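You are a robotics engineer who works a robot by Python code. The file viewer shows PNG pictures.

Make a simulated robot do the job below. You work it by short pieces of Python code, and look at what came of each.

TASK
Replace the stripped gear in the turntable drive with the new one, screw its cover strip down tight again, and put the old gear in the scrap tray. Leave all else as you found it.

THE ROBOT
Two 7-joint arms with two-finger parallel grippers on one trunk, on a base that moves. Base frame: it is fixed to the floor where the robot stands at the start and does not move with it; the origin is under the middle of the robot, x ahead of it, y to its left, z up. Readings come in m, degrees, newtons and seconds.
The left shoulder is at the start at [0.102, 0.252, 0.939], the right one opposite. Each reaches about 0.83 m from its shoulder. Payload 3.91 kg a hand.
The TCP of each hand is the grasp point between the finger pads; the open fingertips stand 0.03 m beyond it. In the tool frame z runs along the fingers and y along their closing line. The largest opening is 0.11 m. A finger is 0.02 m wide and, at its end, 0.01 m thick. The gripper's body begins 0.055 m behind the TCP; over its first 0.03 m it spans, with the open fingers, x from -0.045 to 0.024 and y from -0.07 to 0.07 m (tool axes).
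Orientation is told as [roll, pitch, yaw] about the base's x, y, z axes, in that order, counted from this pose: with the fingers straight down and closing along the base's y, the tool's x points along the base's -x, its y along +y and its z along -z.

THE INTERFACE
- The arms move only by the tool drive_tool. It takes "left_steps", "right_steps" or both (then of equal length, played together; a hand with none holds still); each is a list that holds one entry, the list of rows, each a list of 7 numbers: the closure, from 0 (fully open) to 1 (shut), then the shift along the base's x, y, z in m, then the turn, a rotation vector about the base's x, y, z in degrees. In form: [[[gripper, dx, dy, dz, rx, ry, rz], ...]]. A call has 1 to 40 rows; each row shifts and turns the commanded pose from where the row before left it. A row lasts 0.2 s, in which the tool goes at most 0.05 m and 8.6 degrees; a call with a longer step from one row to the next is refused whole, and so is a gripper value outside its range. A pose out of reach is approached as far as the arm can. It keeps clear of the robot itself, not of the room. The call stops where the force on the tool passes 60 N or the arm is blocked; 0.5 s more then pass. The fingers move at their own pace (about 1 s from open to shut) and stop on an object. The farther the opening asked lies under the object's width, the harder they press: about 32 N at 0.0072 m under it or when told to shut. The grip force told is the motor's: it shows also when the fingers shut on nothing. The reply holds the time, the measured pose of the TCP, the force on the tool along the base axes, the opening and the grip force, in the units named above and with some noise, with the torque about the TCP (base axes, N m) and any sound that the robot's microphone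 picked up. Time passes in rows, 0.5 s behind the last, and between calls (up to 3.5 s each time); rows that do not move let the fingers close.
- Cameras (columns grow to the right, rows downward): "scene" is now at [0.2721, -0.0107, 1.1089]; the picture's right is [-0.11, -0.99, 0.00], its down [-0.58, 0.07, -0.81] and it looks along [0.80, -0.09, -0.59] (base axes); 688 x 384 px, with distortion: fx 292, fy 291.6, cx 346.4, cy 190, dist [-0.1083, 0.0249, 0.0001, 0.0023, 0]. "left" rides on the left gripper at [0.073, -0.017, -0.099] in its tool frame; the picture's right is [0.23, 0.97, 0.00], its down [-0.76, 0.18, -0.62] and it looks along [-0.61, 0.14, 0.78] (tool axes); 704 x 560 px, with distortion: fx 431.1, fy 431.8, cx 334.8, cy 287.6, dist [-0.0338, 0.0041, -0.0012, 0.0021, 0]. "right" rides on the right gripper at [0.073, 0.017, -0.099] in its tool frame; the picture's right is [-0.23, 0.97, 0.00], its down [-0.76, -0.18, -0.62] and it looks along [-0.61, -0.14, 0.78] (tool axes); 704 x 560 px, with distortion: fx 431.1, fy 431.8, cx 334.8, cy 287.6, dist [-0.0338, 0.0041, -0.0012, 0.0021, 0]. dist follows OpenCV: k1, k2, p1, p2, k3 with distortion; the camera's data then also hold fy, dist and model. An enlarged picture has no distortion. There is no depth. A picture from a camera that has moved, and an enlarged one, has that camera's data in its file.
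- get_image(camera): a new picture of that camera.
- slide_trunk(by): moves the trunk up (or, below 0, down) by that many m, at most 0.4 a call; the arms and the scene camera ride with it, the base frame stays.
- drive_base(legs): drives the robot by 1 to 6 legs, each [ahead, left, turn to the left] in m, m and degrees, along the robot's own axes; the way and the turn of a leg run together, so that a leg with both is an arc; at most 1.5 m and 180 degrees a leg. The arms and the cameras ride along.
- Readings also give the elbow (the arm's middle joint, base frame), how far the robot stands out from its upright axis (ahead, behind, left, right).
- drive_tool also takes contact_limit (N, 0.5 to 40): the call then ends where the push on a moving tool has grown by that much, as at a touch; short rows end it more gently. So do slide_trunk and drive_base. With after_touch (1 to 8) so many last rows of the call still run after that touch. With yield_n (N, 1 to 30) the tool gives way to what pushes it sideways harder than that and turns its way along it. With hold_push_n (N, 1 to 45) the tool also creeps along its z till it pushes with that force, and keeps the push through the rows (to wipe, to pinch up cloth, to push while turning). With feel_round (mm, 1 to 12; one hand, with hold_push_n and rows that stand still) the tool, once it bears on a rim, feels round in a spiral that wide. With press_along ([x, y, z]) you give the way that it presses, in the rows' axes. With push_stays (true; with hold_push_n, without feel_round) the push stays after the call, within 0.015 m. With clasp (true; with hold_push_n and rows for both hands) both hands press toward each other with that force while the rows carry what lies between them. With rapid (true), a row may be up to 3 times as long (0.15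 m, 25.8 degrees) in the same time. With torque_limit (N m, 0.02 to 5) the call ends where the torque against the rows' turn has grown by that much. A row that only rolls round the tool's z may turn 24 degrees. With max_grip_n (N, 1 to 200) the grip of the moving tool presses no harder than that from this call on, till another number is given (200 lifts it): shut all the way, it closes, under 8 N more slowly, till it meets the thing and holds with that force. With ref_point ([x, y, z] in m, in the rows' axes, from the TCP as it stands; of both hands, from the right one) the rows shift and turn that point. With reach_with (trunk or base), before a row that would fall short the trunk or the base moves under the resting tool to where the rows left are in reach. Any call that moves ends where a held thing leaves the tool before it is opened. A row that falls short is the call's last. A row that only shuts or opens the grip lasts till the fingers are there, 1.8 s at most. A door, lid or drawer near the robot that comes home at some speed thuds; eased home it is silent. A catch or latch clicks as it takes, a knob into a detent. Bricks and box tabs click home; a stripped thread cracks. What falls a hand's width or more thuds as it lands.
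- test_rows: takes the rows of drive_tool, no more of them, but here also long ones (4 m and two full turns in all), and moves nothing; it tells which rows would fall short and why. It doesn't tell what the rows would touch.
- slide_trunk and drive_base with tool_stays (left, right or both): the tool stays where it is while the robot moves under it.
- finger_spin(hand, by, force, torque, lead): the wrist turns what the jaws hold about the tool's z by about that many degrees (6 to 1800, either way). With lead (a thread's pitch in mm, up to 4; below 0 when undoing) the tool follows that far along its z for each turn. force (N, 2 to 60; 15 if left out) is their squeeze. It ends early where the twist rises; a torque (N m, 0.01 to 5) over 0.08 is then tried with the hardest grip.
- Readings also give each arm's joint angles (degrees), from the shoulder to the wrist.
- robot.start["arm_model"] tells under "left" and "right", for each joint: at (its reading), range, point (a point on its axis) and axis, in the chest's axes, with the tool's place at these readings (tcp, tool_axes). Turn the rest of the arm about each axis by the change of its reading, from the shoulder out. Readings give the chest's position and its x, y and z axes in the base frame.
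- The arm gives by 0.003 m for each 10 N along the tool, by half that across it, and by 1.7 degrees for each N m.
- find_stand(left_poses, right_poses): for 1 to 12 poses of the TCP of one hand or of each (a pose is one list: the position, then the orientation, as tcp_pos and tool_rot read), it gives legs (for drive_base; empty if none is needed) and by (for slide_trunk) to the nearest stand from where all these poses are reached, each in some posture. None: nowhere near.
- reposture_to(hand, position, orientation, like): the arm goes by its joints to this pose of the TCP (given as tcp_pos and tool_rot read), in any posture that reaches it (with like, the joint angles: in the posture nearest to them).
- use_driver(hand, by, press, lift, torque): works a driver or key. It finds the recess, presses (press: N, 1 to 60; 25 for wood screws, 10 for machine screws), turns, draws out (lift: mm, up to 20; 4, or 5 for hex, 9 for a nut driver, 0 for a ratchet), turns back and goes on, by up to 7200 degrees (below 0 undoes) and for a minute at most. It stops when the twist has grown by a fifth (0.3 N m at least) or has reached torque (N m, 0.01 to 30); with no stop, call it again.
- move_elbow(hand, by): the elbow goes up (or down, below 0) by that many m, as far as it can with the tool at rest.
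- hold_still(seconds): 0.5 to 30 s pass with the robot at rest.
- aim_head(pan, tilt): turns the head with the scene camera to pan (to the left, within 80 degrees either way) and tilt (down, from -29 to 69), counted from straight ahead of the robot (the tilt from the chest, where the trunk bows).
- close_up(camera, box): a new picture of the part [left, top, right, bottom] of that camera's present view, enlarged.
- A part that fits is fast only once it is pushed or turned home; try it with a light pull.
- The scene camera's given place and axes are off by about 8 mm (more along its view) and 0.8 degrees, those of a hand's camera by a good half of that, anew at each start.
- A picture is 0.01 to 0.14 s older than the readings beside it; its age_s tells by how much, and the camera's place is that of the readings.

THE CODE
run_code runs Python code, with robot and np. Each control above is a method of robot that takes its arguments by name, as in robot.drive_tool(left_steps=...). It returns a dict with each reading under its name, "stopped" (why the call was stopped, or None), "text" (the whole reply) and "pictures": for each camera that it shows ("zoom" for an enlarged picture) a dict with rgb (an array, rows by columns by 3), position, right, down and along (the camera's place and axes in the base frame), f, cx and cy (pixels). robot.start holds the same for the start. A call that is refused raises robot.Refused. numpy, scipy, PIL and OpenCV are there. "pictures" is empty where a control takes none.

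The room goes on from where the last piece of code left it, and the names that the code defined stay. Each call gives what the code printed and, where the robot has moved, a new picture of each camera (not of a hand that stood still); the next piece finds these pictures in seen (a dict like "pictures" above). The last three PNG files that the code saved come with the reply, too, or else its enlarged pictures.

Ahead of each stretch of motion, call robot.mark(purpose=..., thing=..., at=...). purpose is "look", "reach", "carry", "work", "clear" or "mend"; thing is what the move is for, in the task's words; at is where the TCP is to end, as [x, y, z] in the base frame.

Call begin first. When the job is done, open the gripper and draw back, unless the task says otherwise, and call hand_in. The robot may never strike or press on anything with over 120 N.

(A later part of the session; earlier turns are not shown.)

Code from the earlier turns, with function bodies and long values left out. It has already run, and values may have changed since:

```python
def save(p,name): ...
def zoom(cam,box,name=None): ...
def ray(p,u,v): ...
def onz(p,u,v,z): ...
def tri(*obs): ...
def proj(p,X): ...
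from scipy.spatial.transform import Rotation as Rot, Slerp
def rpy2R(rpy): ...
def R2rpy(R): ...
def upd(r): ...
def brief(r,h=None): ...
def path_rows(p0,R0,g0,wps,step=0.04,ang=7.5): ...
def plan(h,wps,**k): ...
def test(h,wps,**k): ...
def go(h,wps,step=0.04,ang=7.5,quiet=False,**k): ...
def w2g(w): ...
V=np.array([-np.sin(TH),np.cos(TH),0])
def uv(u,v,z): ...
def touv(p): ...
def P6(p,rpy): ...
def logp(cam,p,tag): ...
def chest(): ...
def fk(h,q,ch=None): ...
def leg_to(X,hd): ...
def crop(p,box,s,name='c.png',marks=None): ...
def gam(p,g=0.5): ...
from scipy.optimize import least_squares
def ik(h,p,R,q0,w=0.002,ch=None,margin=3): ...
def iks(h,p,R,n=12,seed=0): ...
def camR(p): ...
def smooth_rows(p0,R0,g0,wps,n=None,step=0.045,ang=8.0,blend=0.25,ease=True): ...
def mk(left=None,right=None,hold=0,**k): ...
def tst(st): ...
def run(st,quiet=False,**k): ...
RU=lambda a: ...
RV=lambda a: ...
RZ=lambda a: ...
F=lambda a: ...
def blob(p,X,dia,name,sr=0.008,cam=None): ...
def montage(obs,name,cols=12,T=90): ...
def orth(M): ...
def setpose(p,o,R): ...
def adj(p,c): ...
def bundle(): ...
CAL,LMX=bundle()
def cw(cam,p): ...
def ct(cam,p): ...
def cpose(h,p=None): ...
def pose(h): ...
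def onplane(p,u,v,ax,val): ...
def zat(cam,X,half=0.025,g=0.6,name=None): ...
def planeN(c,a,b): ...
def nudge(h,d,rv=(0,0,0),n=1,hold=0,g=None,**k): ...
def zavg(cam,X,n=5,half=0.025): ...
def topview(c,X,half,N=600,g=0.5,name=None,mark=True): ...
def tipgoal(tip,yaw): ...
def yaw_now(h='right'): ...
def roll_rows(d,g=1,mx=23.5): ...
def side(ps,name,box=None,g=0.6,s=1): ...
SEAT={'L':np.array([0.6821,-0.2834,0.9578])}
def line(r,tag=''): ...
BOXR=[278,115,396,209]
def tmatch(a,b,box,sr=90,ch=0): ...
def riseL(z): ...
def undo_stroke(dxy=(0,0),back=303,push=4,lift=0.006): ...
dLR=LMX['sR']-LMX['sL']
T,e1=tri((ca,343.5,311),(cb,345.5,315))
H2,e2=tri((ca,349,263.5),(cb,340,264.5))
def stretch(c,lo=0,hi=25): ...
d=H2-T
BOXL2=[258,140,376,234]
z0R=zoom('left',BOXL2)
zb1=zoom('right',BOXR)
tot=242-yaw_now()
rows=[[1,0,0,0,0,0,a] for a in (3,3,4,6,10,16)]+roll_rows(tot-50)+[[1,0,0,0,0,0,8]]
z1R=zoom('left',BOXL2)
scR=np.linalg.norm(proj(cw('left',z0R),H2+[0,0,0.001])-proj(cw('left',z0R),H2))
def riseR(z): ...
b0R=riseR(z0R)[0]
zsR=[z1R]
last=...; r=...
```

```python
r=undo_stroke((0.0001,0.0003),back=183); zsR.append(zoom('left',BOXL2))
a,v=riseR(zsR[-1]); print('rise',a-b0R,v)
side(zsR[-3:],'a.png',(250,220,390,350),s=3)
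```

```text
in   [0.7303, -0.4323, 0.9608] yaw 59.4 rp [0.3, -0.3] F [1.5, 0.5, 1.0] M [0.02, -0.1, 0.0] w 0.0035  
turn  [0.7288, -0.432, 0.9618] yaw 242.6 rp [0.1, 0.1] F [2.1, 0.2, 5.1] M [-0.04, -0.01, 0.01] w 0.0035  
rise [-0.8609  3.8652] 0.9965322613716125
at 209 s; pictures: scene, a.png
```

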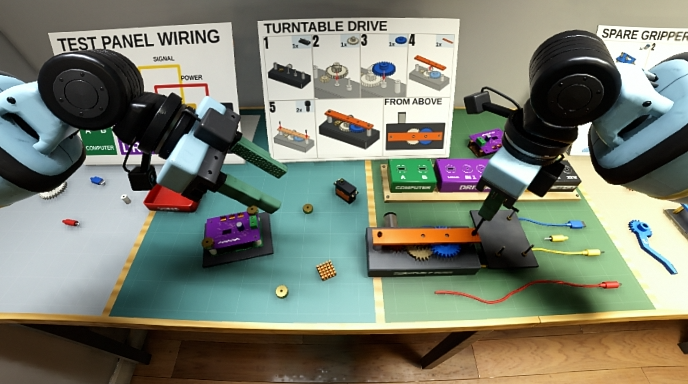

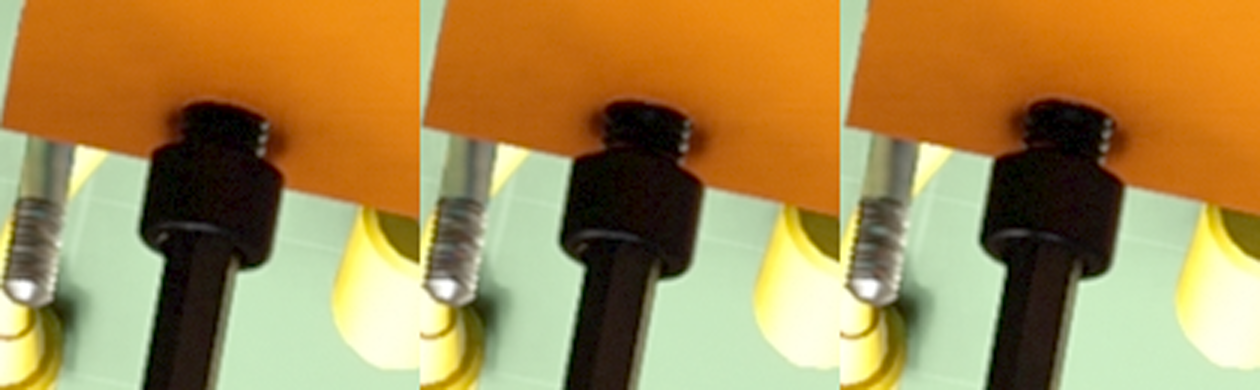

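```python
PARK=(uv(0.50,-0.77,1.0),RU(45)@rpy2R([0,0,107.1]))
robot.mark(purpose='clear',thing='cover strip screw',at=F(PARK[0]))
r=nudge('right',[0,0,0.012],n=3,quiet=True); line(r)
z=zoom('left',BOXL2); a=riseR(z)[0]-b0R; print(a); save(gam(z,0.6),'c.png')
SC=(LMX['sL']+LMX['sR'])/2; YS=np.degrees(np.arctan2(dLR[1],dLR[0])); print(SC,YS)
RS=rpy2R([0,0,YS])
st=mk(left=[(np.array([SC[0],SC[1],0.95])+V*0.03,RS,None),([SC[0],SC[1],0.915],None,None)],right=[(pose('right')[0]+uv(-0.01,-0.04,0.03),rpy2R([0,0,215]),None),(*PARK,None)])
if a[1]<4.5 and tst(st):
    robot.mark(purpose='reach',thing='cover strip',at=[float(SC[0]),float(SC[1]),0.894])
    r=run(st)
```

```text
[0.729, -0.4331, 0.972] yaw 242.6 rp [0.1, 0.1] F [0.4, 0.1, -0.4] M [-0.02, -0.02, -0.01] w 0.0035  
[-0.8561  3.7286]
[ 0.7055 -0.3568  0.8718] -72.07706042363937
{'left_steps': 20, 'right_steps': 20} every row is in reach
left pos [0.7049, -0.3559, 0.9142] rot [0.0, -0.2, -72.3] F [-0.3, 0.3, -0.7] M [0.02, 0.02, -0.01] w 0.0486 gf 0.1 q [118.7, -8.1, -91.9, 76.0, 90.6, -88.0, -5.1]
right pos [0.7052, -0.5888, 0.9985] rot [0.2, -45.4, 106.7] F [-0.5, -0.3, 0.3] M [-0.03, 0.02, -0.01] w 0.0035 gf 31.6 q [101.1, 90.3, -69.4, 114.5, 133.6, -75.2, -70.4]
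stopped: None | clock 214.3
  > left joints allow a turn about the tool's z of: [160.0, -180.0]
  > right joints allow a turn about the tool's z of: [240.0, -100.0]
at 214 s; pictures: scene, right, left, c.png
```

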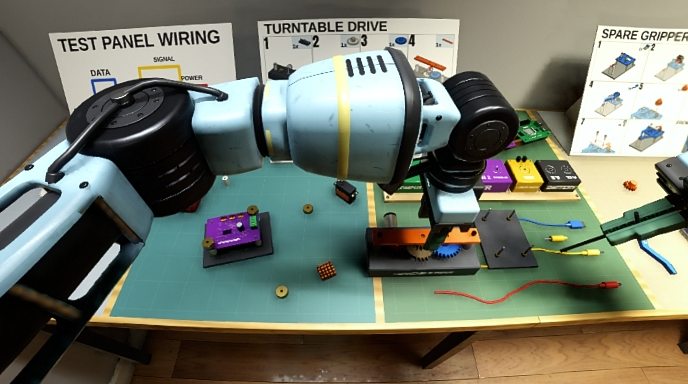

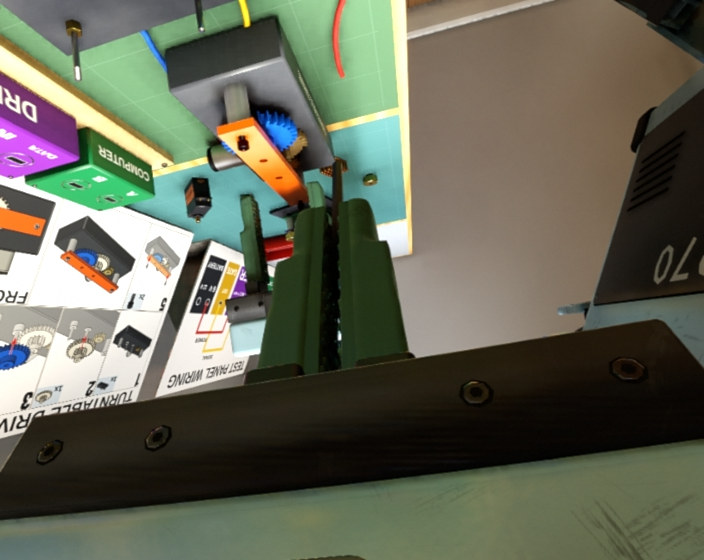

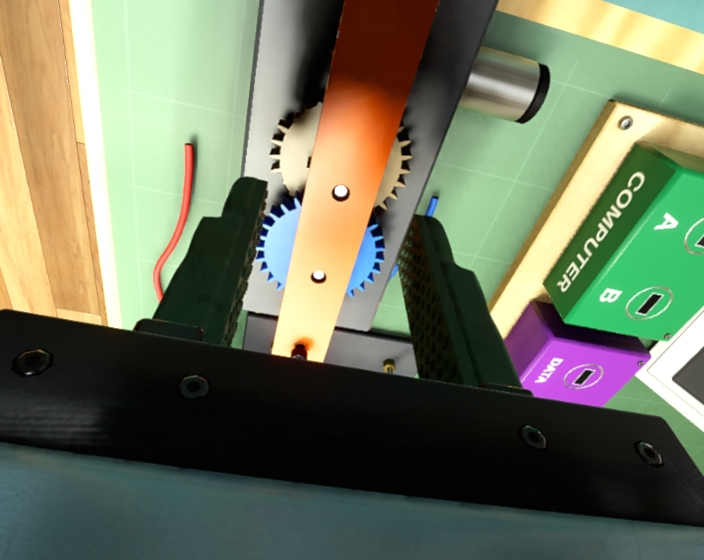

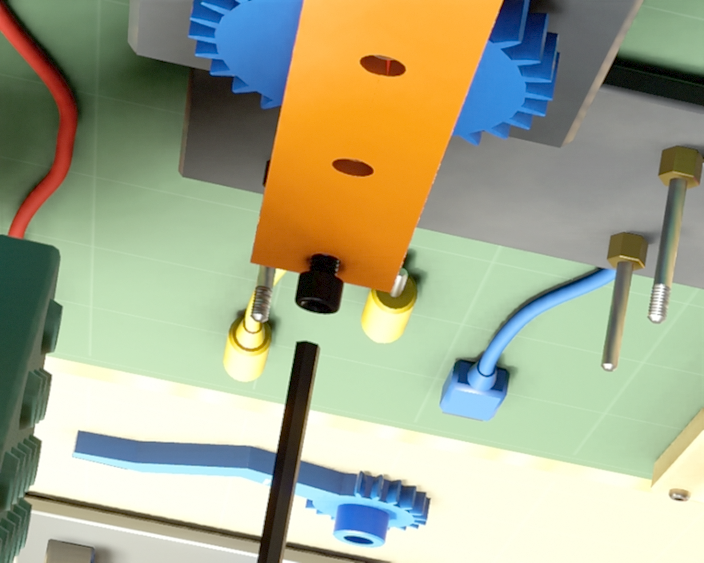

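```python
BOXG=[205,85,475,300]
zs1=zoom('left',BOXG,'a.png')
zr=zoom('right',[190,90,350,217],'b.png')
```

```text
at 214 s; pictures: a.png, b.png
```

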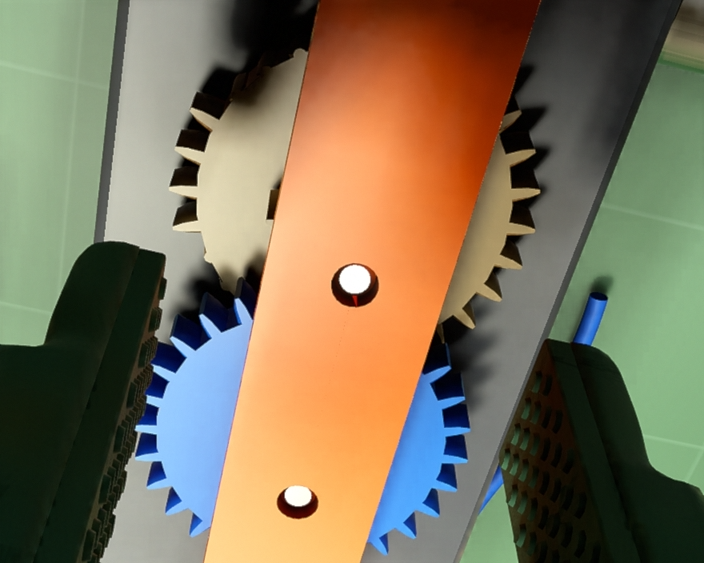

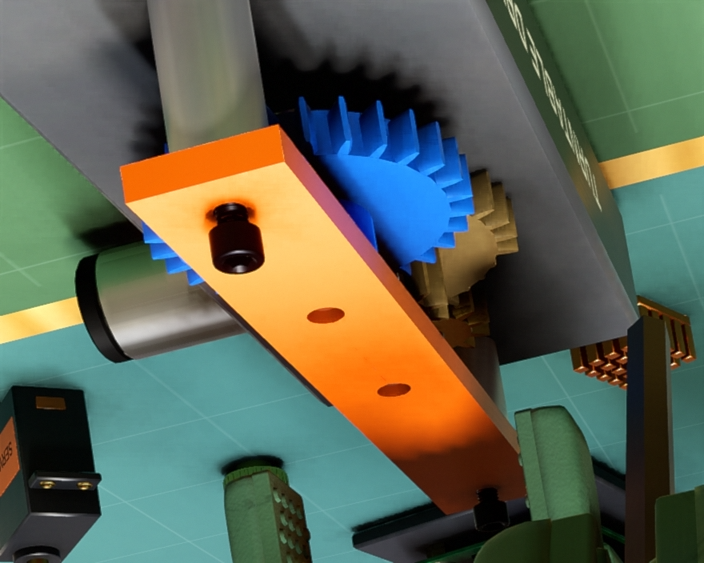

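```python
c=ct('left',zs1)
for zz in (0.044,0.045,0.046,0.047):
    a,b=onz(c,355,285,zz),onz(c,297.5,502,zz); e=[onz(c,*q,zz) for q in [(319,0),(205,560),(541,0),(362,560)]]
    print(zz,a,b,np.linalg.norm(a-b),[x[:2].round(4) for x in e])
print('shaft tops',onplane(c,355,279,0,0.006),onplane(c,298,496,0,-0.034))
cr=cw('right',zr); A=onz(cr,284,162,0.8693); print(A,onplane(cr,279,125,1,A[1]))
print(cpose('left')[0])
```

```text
0.044 [0.0044 0.0006 0.044 ] [-0.0349  0.0007  0.044 ] 0.03927373172148397 [array([ 0.0395, -0.0126]), array([-0.0506, -0.0119]), array([0.0457, 0.0133]), array([-0.0443,  0.0139])]
0.045 [0.0039 0.0007 0.045 ] [-0.0356  0.0009  0.045 ] 0.03954551643906794 [array([ 0.0392, -0.0126]), array([-0.0514, -0.0119]), array([0.0455, 0.0135]), array([-0.0451,  0.0141])]
0.046 [0.0034 0.0008 0.046 ] [-0.0364  0.001   0.046 ] 0.0398173011566519 [array([ 0.039 , -0.0125]), array([-0.0523, -0.0118]), array([0.0453, 0.0138]), array([-0.0459,  0.0143])]
0.047 [0.003  0.0009 0.047 ] [-0.0371  0.0011  0.047 ] 0.04008908587423585 [array([ 0.0388, -0.0125]), array([-0.0531, -0.0118]), array([0.0451, 0.014 ]), array([-0.0468,  0.0145])]
shaft tops [0.006  0.0001 0.0424] [-0.034   0.0006  0.0444]
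[ 0.7192 -0.4437  0.8693] [ 0.7191 -0.4437  0.8633]
[ 0.7045 -0.3543  0.9164]
at 214 s; pictures: none, as the robot has not moved
```

```python
p,R=pose('left')
r=nudge('left',R@np.array([-0.002,0.0008,0.0205]),rv=(0,0,0.35),n=3,g=w2g(0.036),quiet=True)
r=nudge('left',[0,0,0],g=1,hold=3,max_grip_n=20)
STRIPPOSE=pose('left')
zs2=zoom('left',BOXG,'a.png'); LS2=robot.get_image(camera='left')['pictures']['left']
zr2=zoom('right',[190,90,350,217],'b.png'); zc2=zoom('scene',[360,205,495,281],'c.png')
```

```text
left pos [0.7068, -0.3568, 0.8953] rot [-0.1, 0.2, -71.9] F [-0.7, -0.4, -0.1] M [0.0, 0.0, 0.03] w 0.0257 gf 18.1 q [116.8, -8.9, -93.2, 74.6, 89.1, -87.0, -5.2]
stopped: None | clock 216.6
  > left joints allow a turn about the tool's z of: [160.0, -170.0]
at 217 s; pictures: scene, left, a.png, b.png, c.png
```

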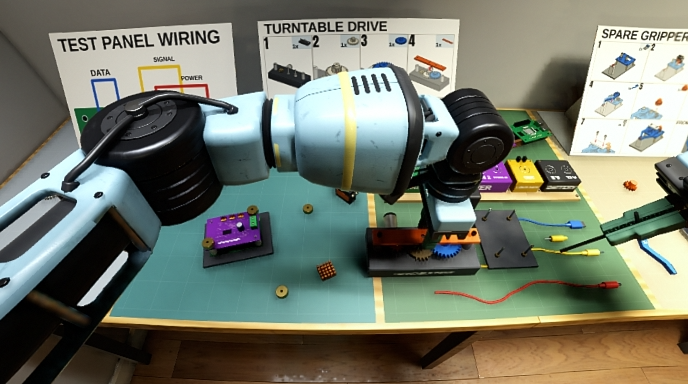

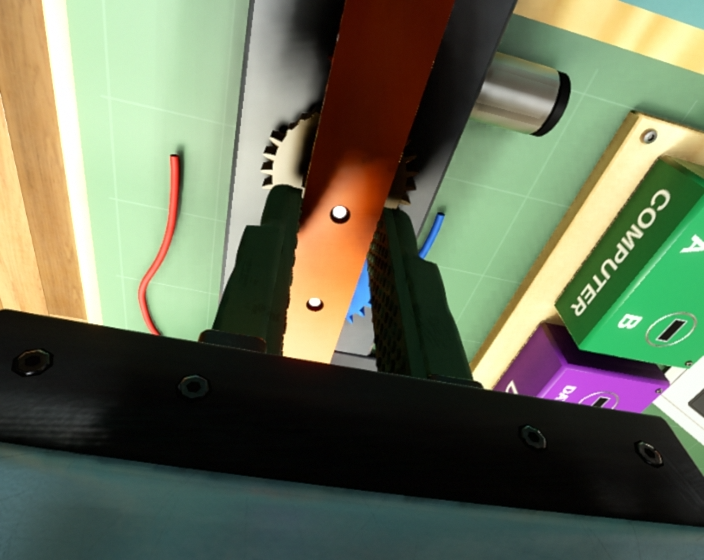

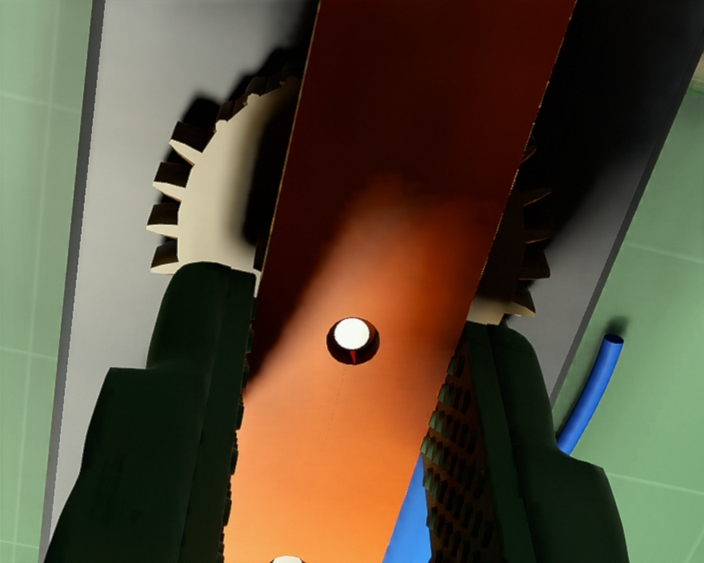

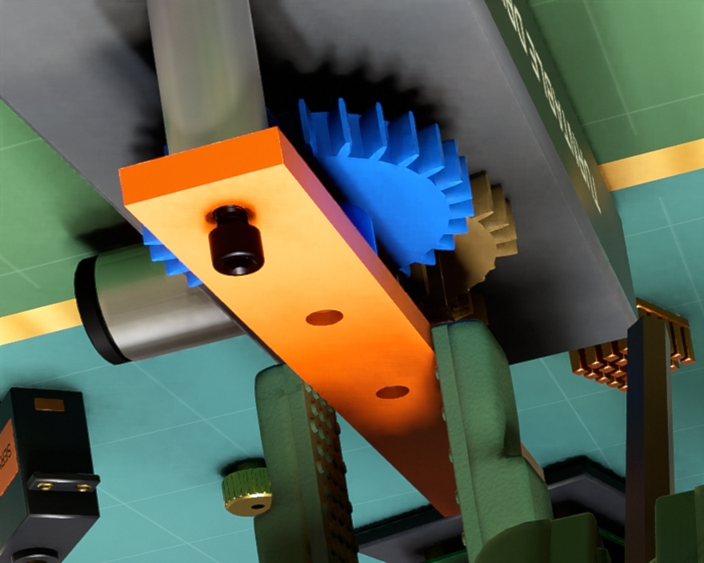

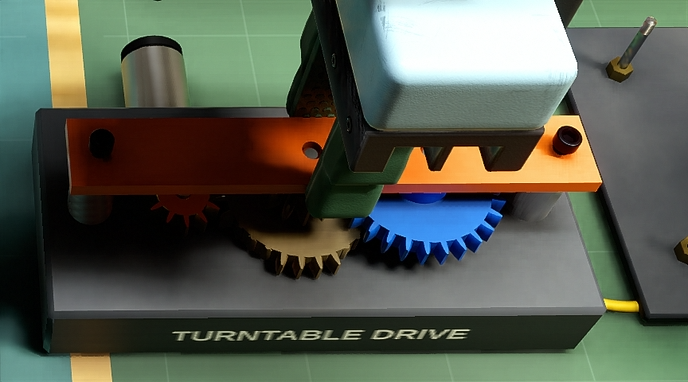

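```python
SETS=uv(0.480,-0.440,0.8305)
robot.mark(purpose='carry',thing='cover strip',at=F(SETS))
r=run({'left_steps':[[[1,0,0,0.002,0,0,0]]*4+[[1,0,0,0.004,0,0,0]]*3]},contact_limit=5)
zs3=zoom('left',BOXG,'a.png'); LS3=robot.get_image(camera='left')['pictures']['left']; STRIPUP=pose('left')
zr3=zoom('right',[190,90,350,217],'b.png'); zc3=zoom('scene',[360,205,495,281],'c.png')
```

```text
left pos [0.7067, -0.3574, 0.9163] rot [-0.1, 0.2, -71.9] F [-1.0, 0.6, -0.2] M [0.0, -0.01, 0.02] w 0.0257 gf 18.3 q [118.4, -8.8, -91.5, 74.8, 90.2, -88.8, -5.1]
stopped: None | clock 218.5
  > left joints allow a turn about the tool's z of: [160.0, -180.0]
at 219 s; pictures: scene, left, a.png, b.png, c.png
```

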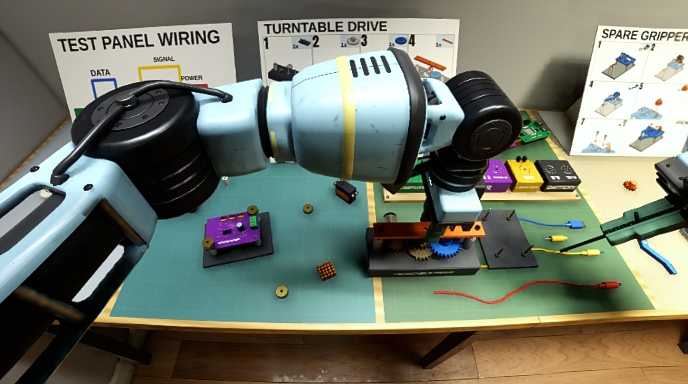

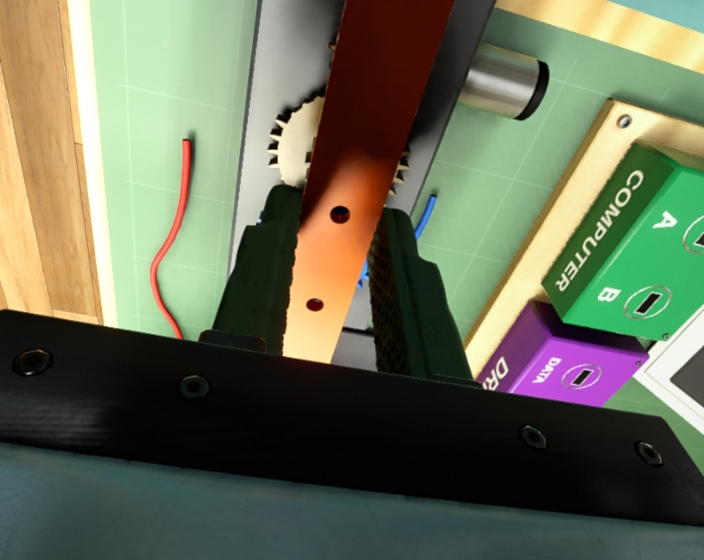

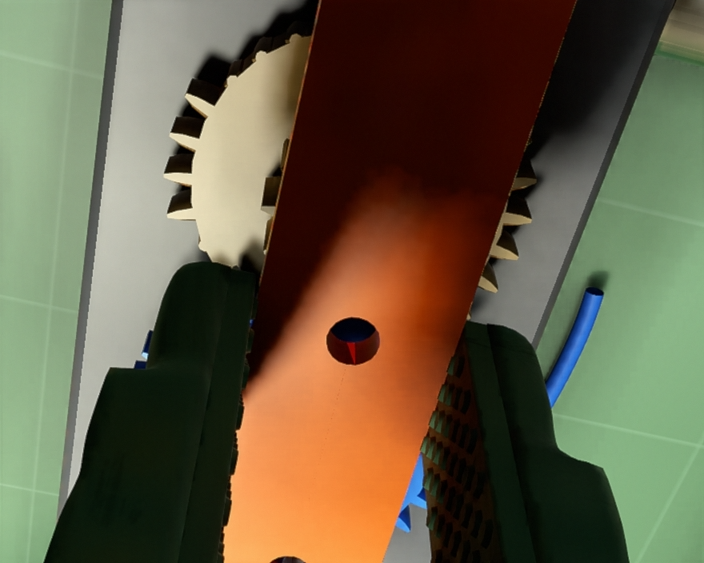

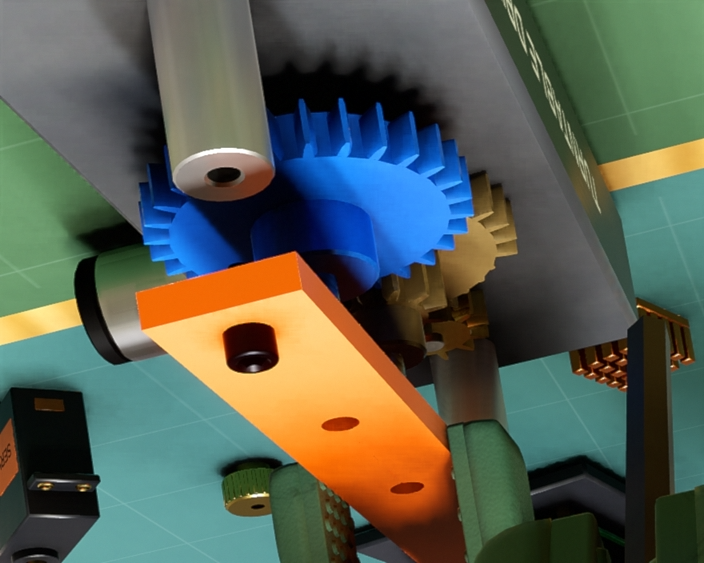

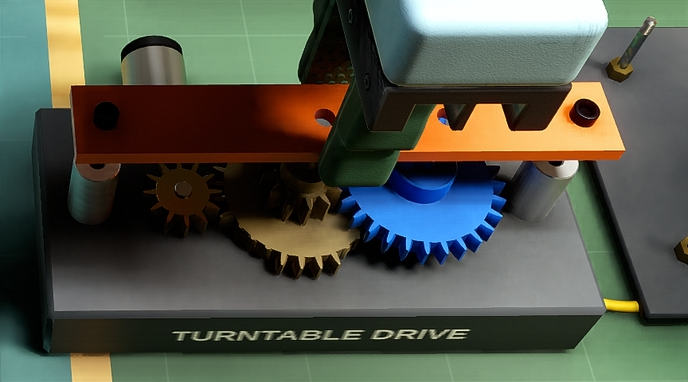

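```python
st=mk(left=[(SETS+[0,0,0.088],None,None),(SETS+[0,0,0.012],None,None)],step=0.03)
if tst(st):
    r=run(st)
    r=run({'left_steps':[[[1,0,0,-0.002,0,0,0]]*4+[[1,0,0,-0.001,0,0,0]]*9]},contact_limit=3)
    zc=zat('scene',SETS-[0,0,0.03],half=0.12,name='a.png',g=0.8)
```

```text
{'left_steps': 10} every row is in reach
left pos [0.5887, -0.2794, 0.8402] rot [-0.1, 0.2, -71.9] F [0.6, -0.6, 0.0] M [-0.02, 0.0, 0.01] w 0.0257 gf 18.4 q [112.9, 10.2, -99.3, 111.0, 81.1, -82.7, 13.0]
stopped: None | clock 220.9
  > left joints allow a turn about the tool's z of: [180.0, -170.0]
left pos [0.5884, -0.2801, 0.8309] rot [-0.1, 0.2, -71.9] F [0.0, -0.2, 0.4] M [0.03, 0.0, 0.01] w 0.0257 gf 18.6 q [112.0, 10.1, -100.1, 110.4, 79.9, -82.1, 12.8]
stopped: stopped in row 8 (left hand): the force on the tool changed by as much as was asked; the commanded pose now lies on the row's line, as far along as the tool got | clock 222.9
  > left joints allow a turn about the tool's z of: [180.0, -170.0]
  > stopped in row 8 (left hand): the force on the tool changed by as much as was asked; the commanded pose now lies on the row's line, as far along as the tool got
at 223 s; pictures: scene, left, a.png
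```

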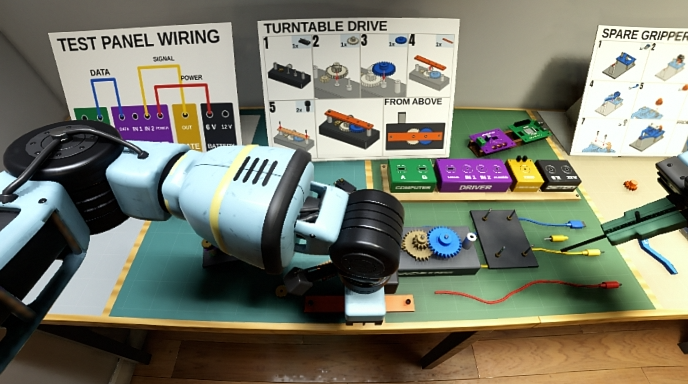

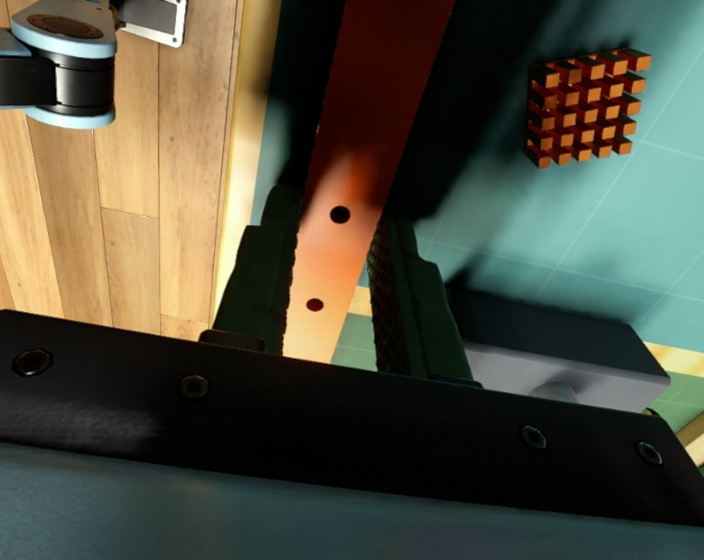

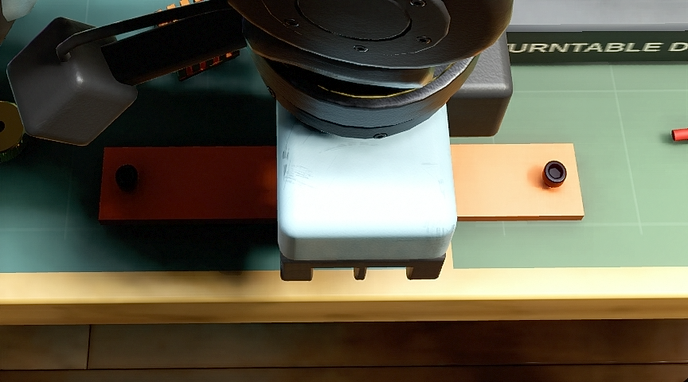

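```python
STRIPDOWN=pose('left'); zs4=zoom('left',BOXG)
BOXRG=[205,85,335,188]
zr4=zoom('right',BOXRG); save(gam(zr4,0.7),'a.png'); zc4_=zoom('scene',[375,210,490,274]); save(gam(zc4_,0.8),'b.png')
```

```text
at 223 s; pictures: a.png, b.png
```

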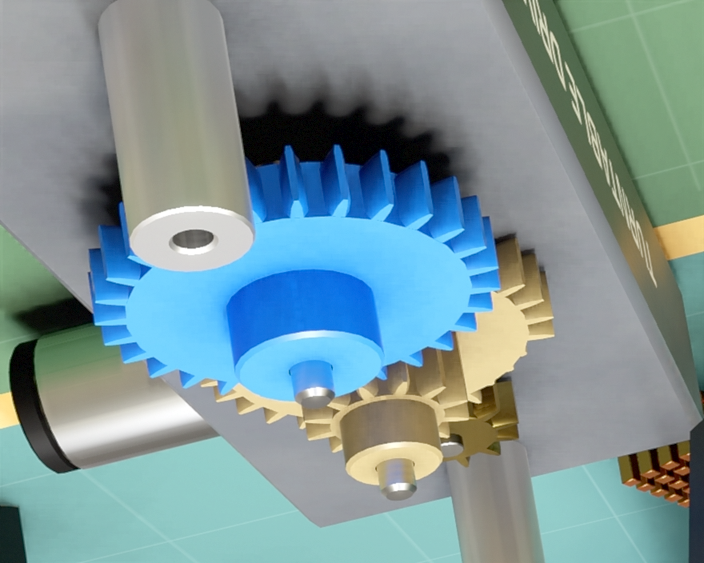

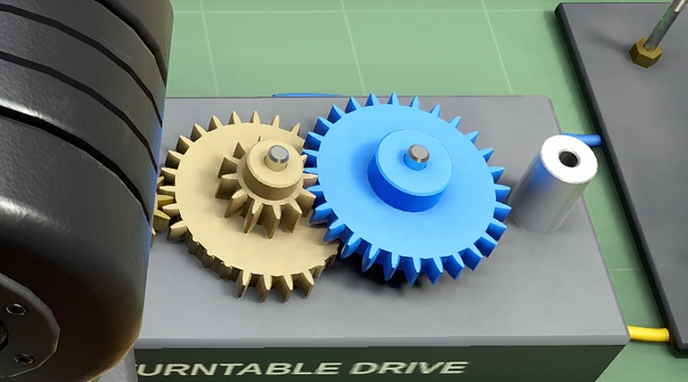

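```python
cr,cs=cw('right',zr4),cw('scene',zc4_)
PT={}
for n,a,b in [('post',(192,238.5),(569,159)),('sh2',(316,403),(420,153)),('sh1',(399,494),(279,153.5)),('hub2',(309.5,366),(414.5,163)),('hub1',(394,464),(275,164))]:
    PT[n],e=tri((cr,*a),(cs,*b)); print(n,PT[n],touv(PT[n]),e)
def zon(c,u,v,X,rad=0):
    """height where the ray meets the near side of a vertical cylinder"""
    o,d=ray(c,u,v); h=d[:2]/np.linalg.norm(d[:2]); t=((X[:2]-o[:2])@h-rad)/np.linalg.norm(d[:2]); return o[2]+t*d[2]
for n,w in (('hub2',150),('hub1',97),('sh2',40),('post',125)): print(n,'dia',w/cr['f']*((PT[n]-cr['position'])@cr['along']))
print('blue hub foot',zon(cr,305,269,PT['hub2'],0.010),'blue hub top',zon(cr,312,332,PT['hub2'],0.010),'blue top',zon(cr,297,202,PT['hub2'],0.030),'bottom',zon(cr,288,146,PT['hub2'],0.030))
print('tan hub foot',zon(cr,387,395,PT['hub1'],0.007),'top',zon(cr,395,442,PT['hub1'],0.007))
```

```text
post [ 0.7286 -0.4312  0.8635] [ 0.5696 -0.6264  0.8635] [0.0001, 0.0001]
sh2 [ 0.7148 -0.3895  0.8682] [ 0.5687 -0.5824  0.8682] [0.0, 0.0]
sh1 [ 0.7026 -0.3515  0.868 ] [ 0.5682 -0.5425  0.868 ] [0.0001, 0.0001]
hub2 [ 0.7149 -0.3894  0.8624] [ 0.5688 -0.5824  0.8624] [0.0, 0.0]
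hub1 [ 0.7025 -0.3514  0.8627] [ 0.5681 -0.5424  0.8627] [0.0001, 0.0001]
hub2 dia 0.02207768620263545
hub1 dia 0.0159245539355536
sh2 dia 0.005875775033572187
post dia 0.016054984050487806
blue hub foot 0.8525486507644007 blue hub top 0.8621074305053971 blue top 0.8533271552677398 bottom 0.8452102549449372
tan hub foot 0.8539976889605146 top 0.8620382576922017
at 223 s; pictures: none, as the robot has not moved
```

```python
DS=dLR/np.linalg.norm(dLR); RS=rpy2R([0,0,-72.0])
P_STRIP=np.array([0.7066,-0.3570,0.895])
PB=P_STRIP+DS*0.034+[0,0,-0.009]
robot.mark(purpose='clear',thing='cover strip',at=F(SETS+[0,0,0.085]))
r=nudge('left',[0,0,0],g=w2g(0.04),quiet=True)
robot.mark(purpose='reach',thing='blue gear',at=F(PB))
p,R=pose('left')
st=mk(left=[([p[0],p[1],0.922],None,None),([PB[0],PB[1],0.922],None,None),(PB+[0,0,0.001],None,None)],step=0.03)
if tst(st): r=run(st)
zb2=zoom('left',BOXG); save(gam(zb2,0.7),'a.png'); zr5=zoom('right',BOXRG); save(gam(zr5,0.7),'b.png')
zc=zat('scene',SETS-[0,0,0.03],half=0.12,name='c.png',g=0.8)
```

```text
{'left_steps': 12} every row is in reach
left pos [0.7172, -0.389, 0.888] rot [0.1, 0.0, -72.1] F [-0.2, 0.0, -0.3] M [-0.01, -0.05, 0.02] w 0.0399 gf 0.0 q [116.2, -15.2, -93.4, 66.2, 88.7, -86.5, -7.3]
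stopped: None | clock 226.3
  > left joints allow a turn about the tool's z of: [160.0, -180.0]
at 226 s; pictures: scene, left, a.png, b.png, c.png
```

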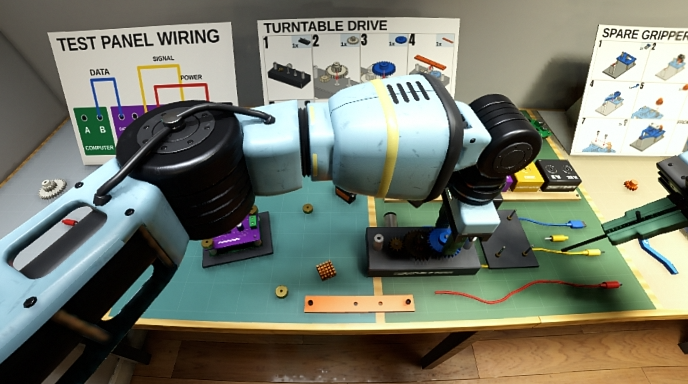

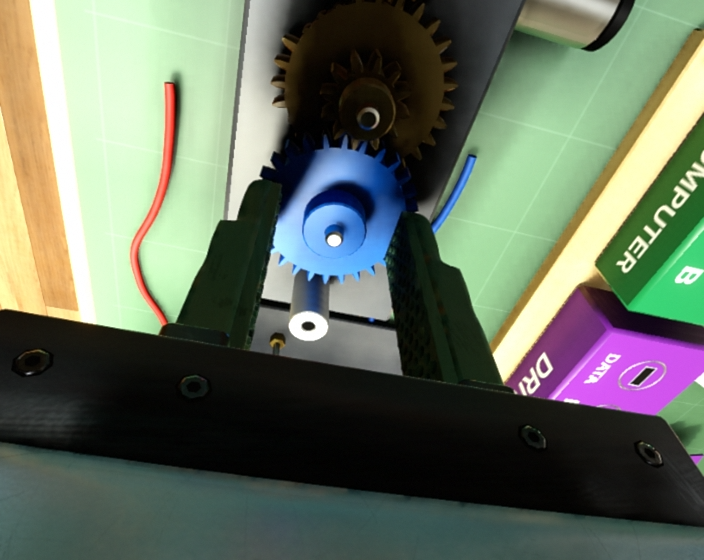

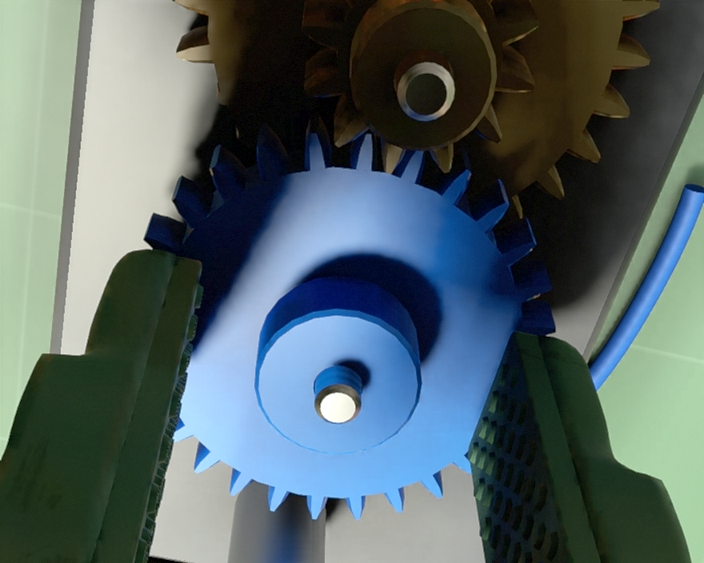

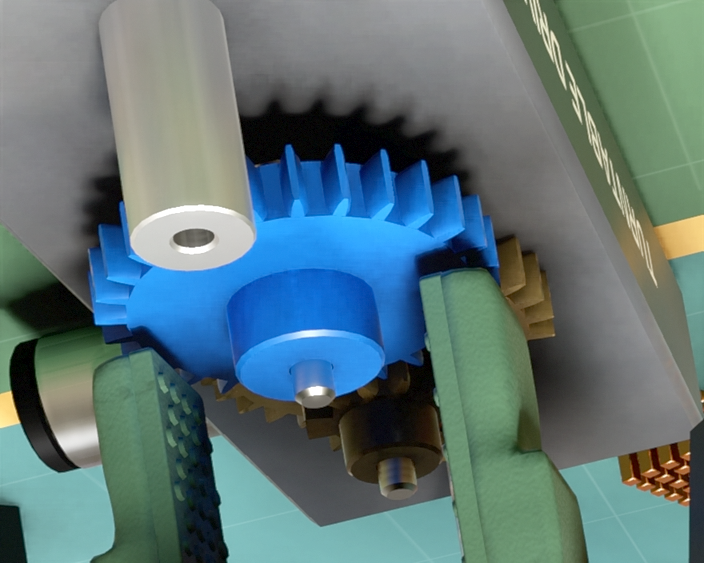

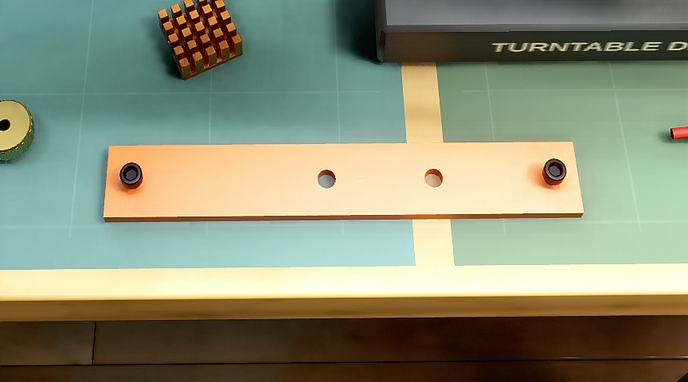

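```python
MOD={'sh2':(0,0,0),'sh1':(0.040,0,0),'post':(-0.044,0,0.0046),'hub2':(0,0,0.0056),'hub1':(0.04,0,0.0056)}
def fitdrive(obs,z0=0.02,yaw=None):
    def res(x):
        a=x[3] if yaw is None else yaw
        Rz=Rot.from_euler('z',a,degrees=True).as_matrix()
        return np.concatenate([(proj(ct('left',p),x[:3]+Rz@np.array(MOD[n]))-q)*min(1,1124/p['f']) for n,p,q in obs])
    s=least_squares(res,[0,0,z0,0],x_scale=[1e-3]*3+[1]); print('sh2 in tool (mm)',s.x[:3]*1000,'yaw',s.x[3],'res',s.fun.round(1)); return s.x
x=fitdrive([('sh2',zb2,(338,407)),('sh1',zb2,(426,94)),('post',seen['left'],(308.3,326))])
# fingertip corners seen by the right camera
cr=cw('right',zr5); Rl=pose('left')[1]
def fitfing(cr,obs,w,Rl,p0):
    s=least_squares(lambda p:np.concatenate([proj(cr,p+Rl@np.array([sx*0.00946,sy*(w/2+0.0008),0.0298]))-q for sx,sy,q in obs]+[[((p-p0)@V)*3000]]),p0,x_scale=1e-3); print(s.fun.round(1)); return s.x
pt=fitfing(cr,[(-1,-1,(420,277)),(-1,1,(152,349))],0.0399,Rl,PT['sh2']-Rl@x[:3]); print(pt,Rl.T@(PT['sh2']-pt)*1000)
```

```text
sh2 in tool (mm) [-1.5655 -0.4187 20.5724] yaw 0.08198175039374105 res [-0.1  0.2  0.1 -0.1  0.2 -0.4]
[ 1.3  1.  -1.4 -1.   0.3]
[ 0.7146 -0.3878  0.8875] [-1.6738 -0.3373 19.345 ]
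at 226 s; pictures: none, as the robot has not moved
```

```python
R=pose('left')[1]
r=nudge('left',R@np.array([-0.0016,-0.0004,0.0033]),g=w2g(0.03),quiet=True)
r=nudge('left',[0,0,0],g=1,hold=3,max_grip_n=20)
BLUEPOSE=pose('left')
zb3=zoom('left',BOXG); save(gam(zb3,0.7),'a.png'); zr6=zoom('right',BOXRG); save(gam(zr6,0.7),'b.png'); LB3=robot.get_image(camera='left')['pictures']['left']
```

```text
left pos [0.7165, -0.3905, 0.8841] rot [0.1, 0.0, -72.0] F [-0.6, 0.2, 0.1] M [0.0, -0.01, 0.01] w 0.0212 gf 18.7 q [115.8, -15.5, -93.6, 65.8, 88.4, -86.2, -7.3]
stopped: None | clock 228.5
  > left joints allow a turn about the tool's z of: [160.0, -180.0]
at 229 s; pictures: scene, left, a.png, b.png
```

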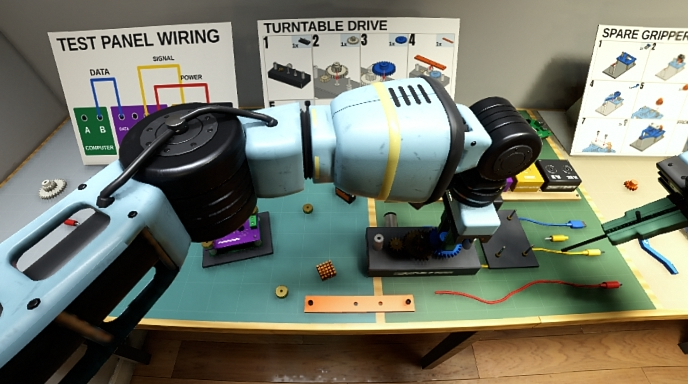

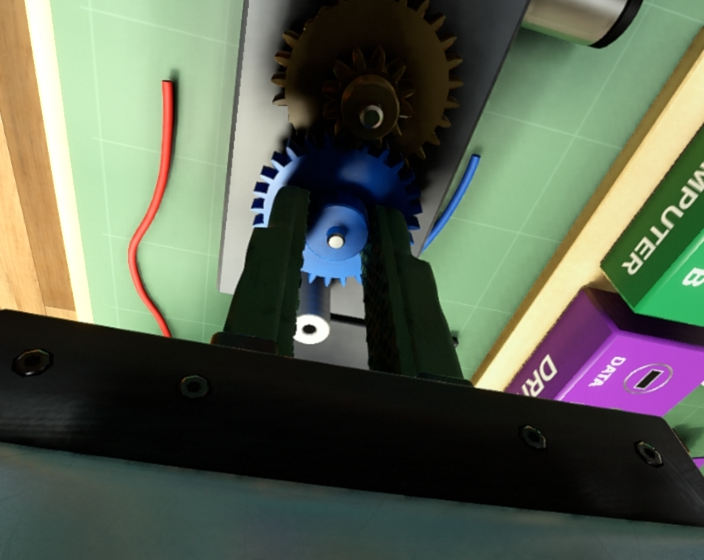

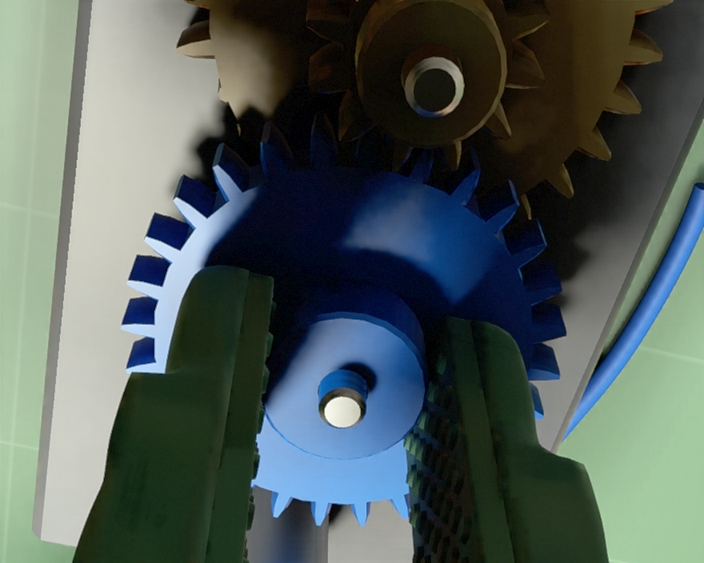

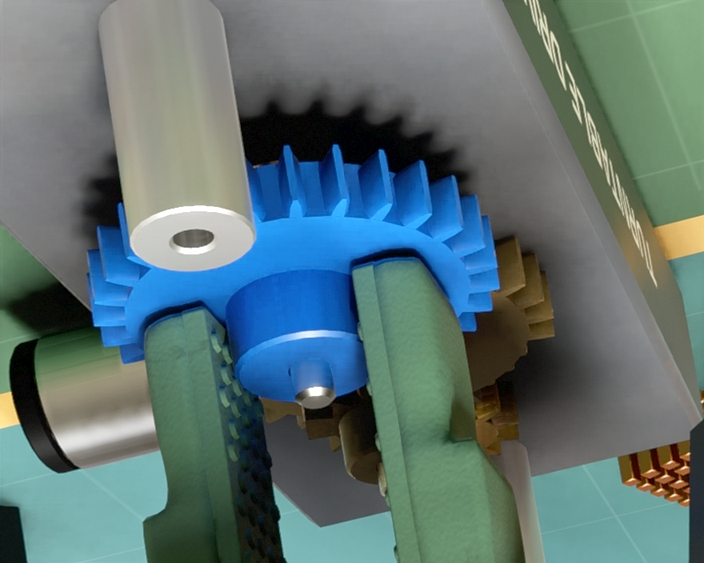

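```python
SETB=uv(0.60,-0.392,0.8392)
robot.mark(purpose='carry',thing='blue gear',at=F(SETB))
r=run({'left_steps':[[[1,0,0,0.002,0,0,0]]*2+[[1,0,0,0.004,0,0,0]]*7]},contact_limit=8)
BLUEUP=pose('left')
zb4=zoom('left',BOXG); save(gam(zb4,0.7),'a.png'); zr7=zoom('right',BOXRG); save(gam(zr7,0.7),'b.png'); LB4=robot.get_image(camera='left')['pictures']['left']
```

```text
left pos [0.7164, -0.3905, 0.9163] rot [0.1, 0.0, -72.0] F [-0.4, 0.2, 0.1] M [-0.01, -0.04, -0.04] w 0.0212 gf 18.8 q [118.4, -15.3, -90.8, 66.4, 89.8, -89.1, -7.1]
stopped: None | clock 230.7
  > left joints allow a turn about the tool's z of: [160.0, -180.0]
at 231 s; pictures: scene, left, a.png, b.png
```

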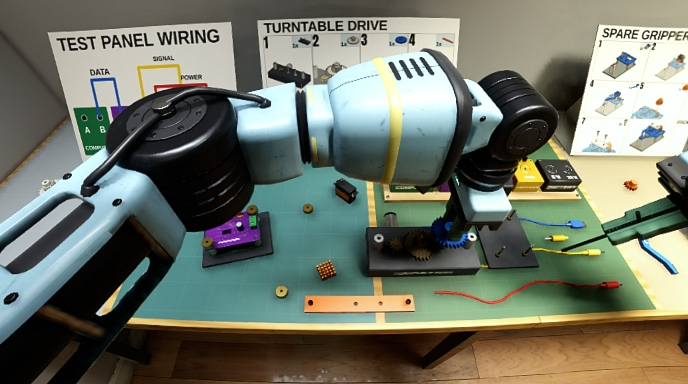

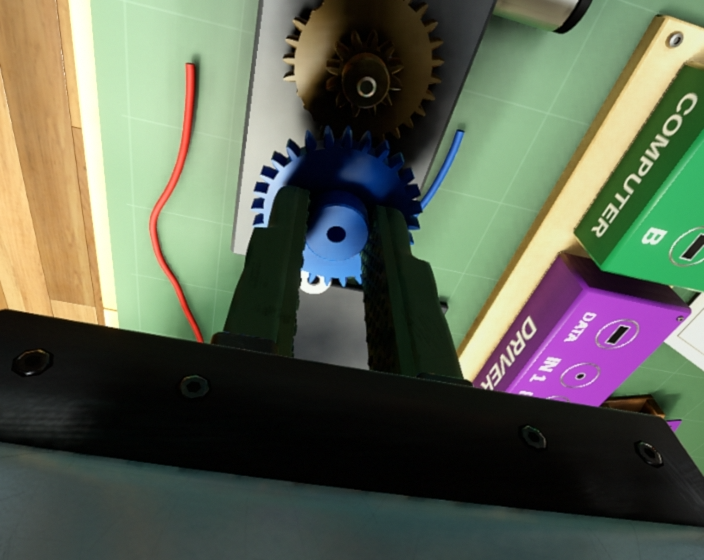

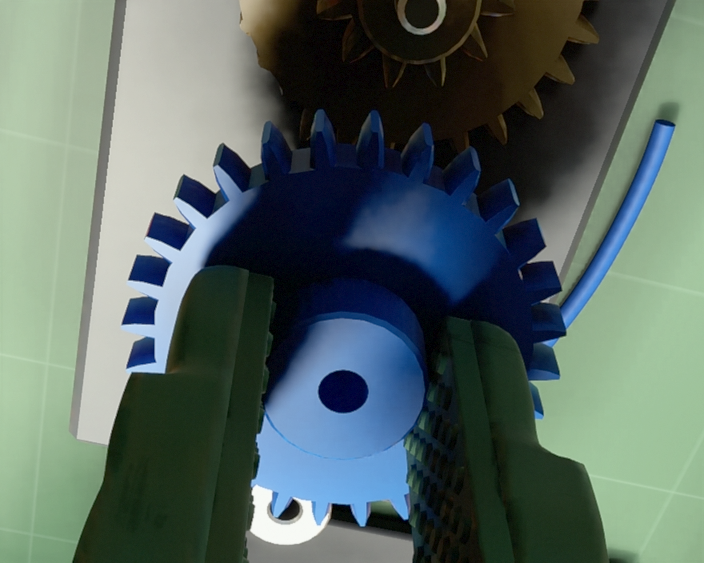

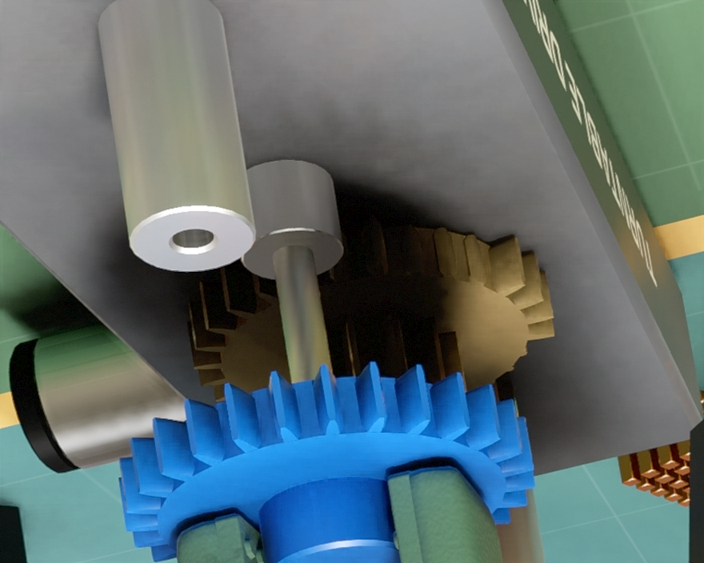

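```python
p,R=pose('left')
st=mk(left=[(p+V*0.02+[0,0,0.008],None,None),([SETB[0],SETB[1],0.922],None,None),(SETB+[0,0,0.006],None,None)],step=0.04)
if tst(st):
    r=run(st,quiet=True)
    r=run({'left_steps':[[[1,0,0,-0.002,0,0,0]]+[[1,0,0,-0.001,0,0,0]]*9]},contact_limit=3)
    BLUEDOWN=pose('left')
    z=zoom('left',BOXG); save(gam(z,0.7),'a.png'); zr8=zoom('right',BOXRG); save(gam(zr8,0.7),'b.png'); zc8=zoom('scene',[375,210,490,274]); save(gam(zc8,0.8),'c.png')
```

```text
{'left_steps': 9} every row is in reach
left pos [0.69, -0.1987, 0.8389] rot [0.1, 0.0, -72.0] F [-0.6, 0.2, 0.0] M [0.01, 0.01, -0.01] w 0.0212 gf 18.7 q [110.7, 16.8, -94.2, 94.0, 81.8, -84.0, -10.9]
stopped: stopped in row 8 (left hand): the force on the tool changed by as much as was asked; the commanded pose now lies on the row's line, as far along as the tool got | clock 234.9
  > left joints allow a turn about the tool's z of: [160.0, -190.0]
  > stopped in row 8 (left hand): the force on the tool changed by as much as was asked; the commanded pose now lies on the row's line, as far along as the tool got
at 235 s; pictures: scene, left, a.png, b.png, c.png
```

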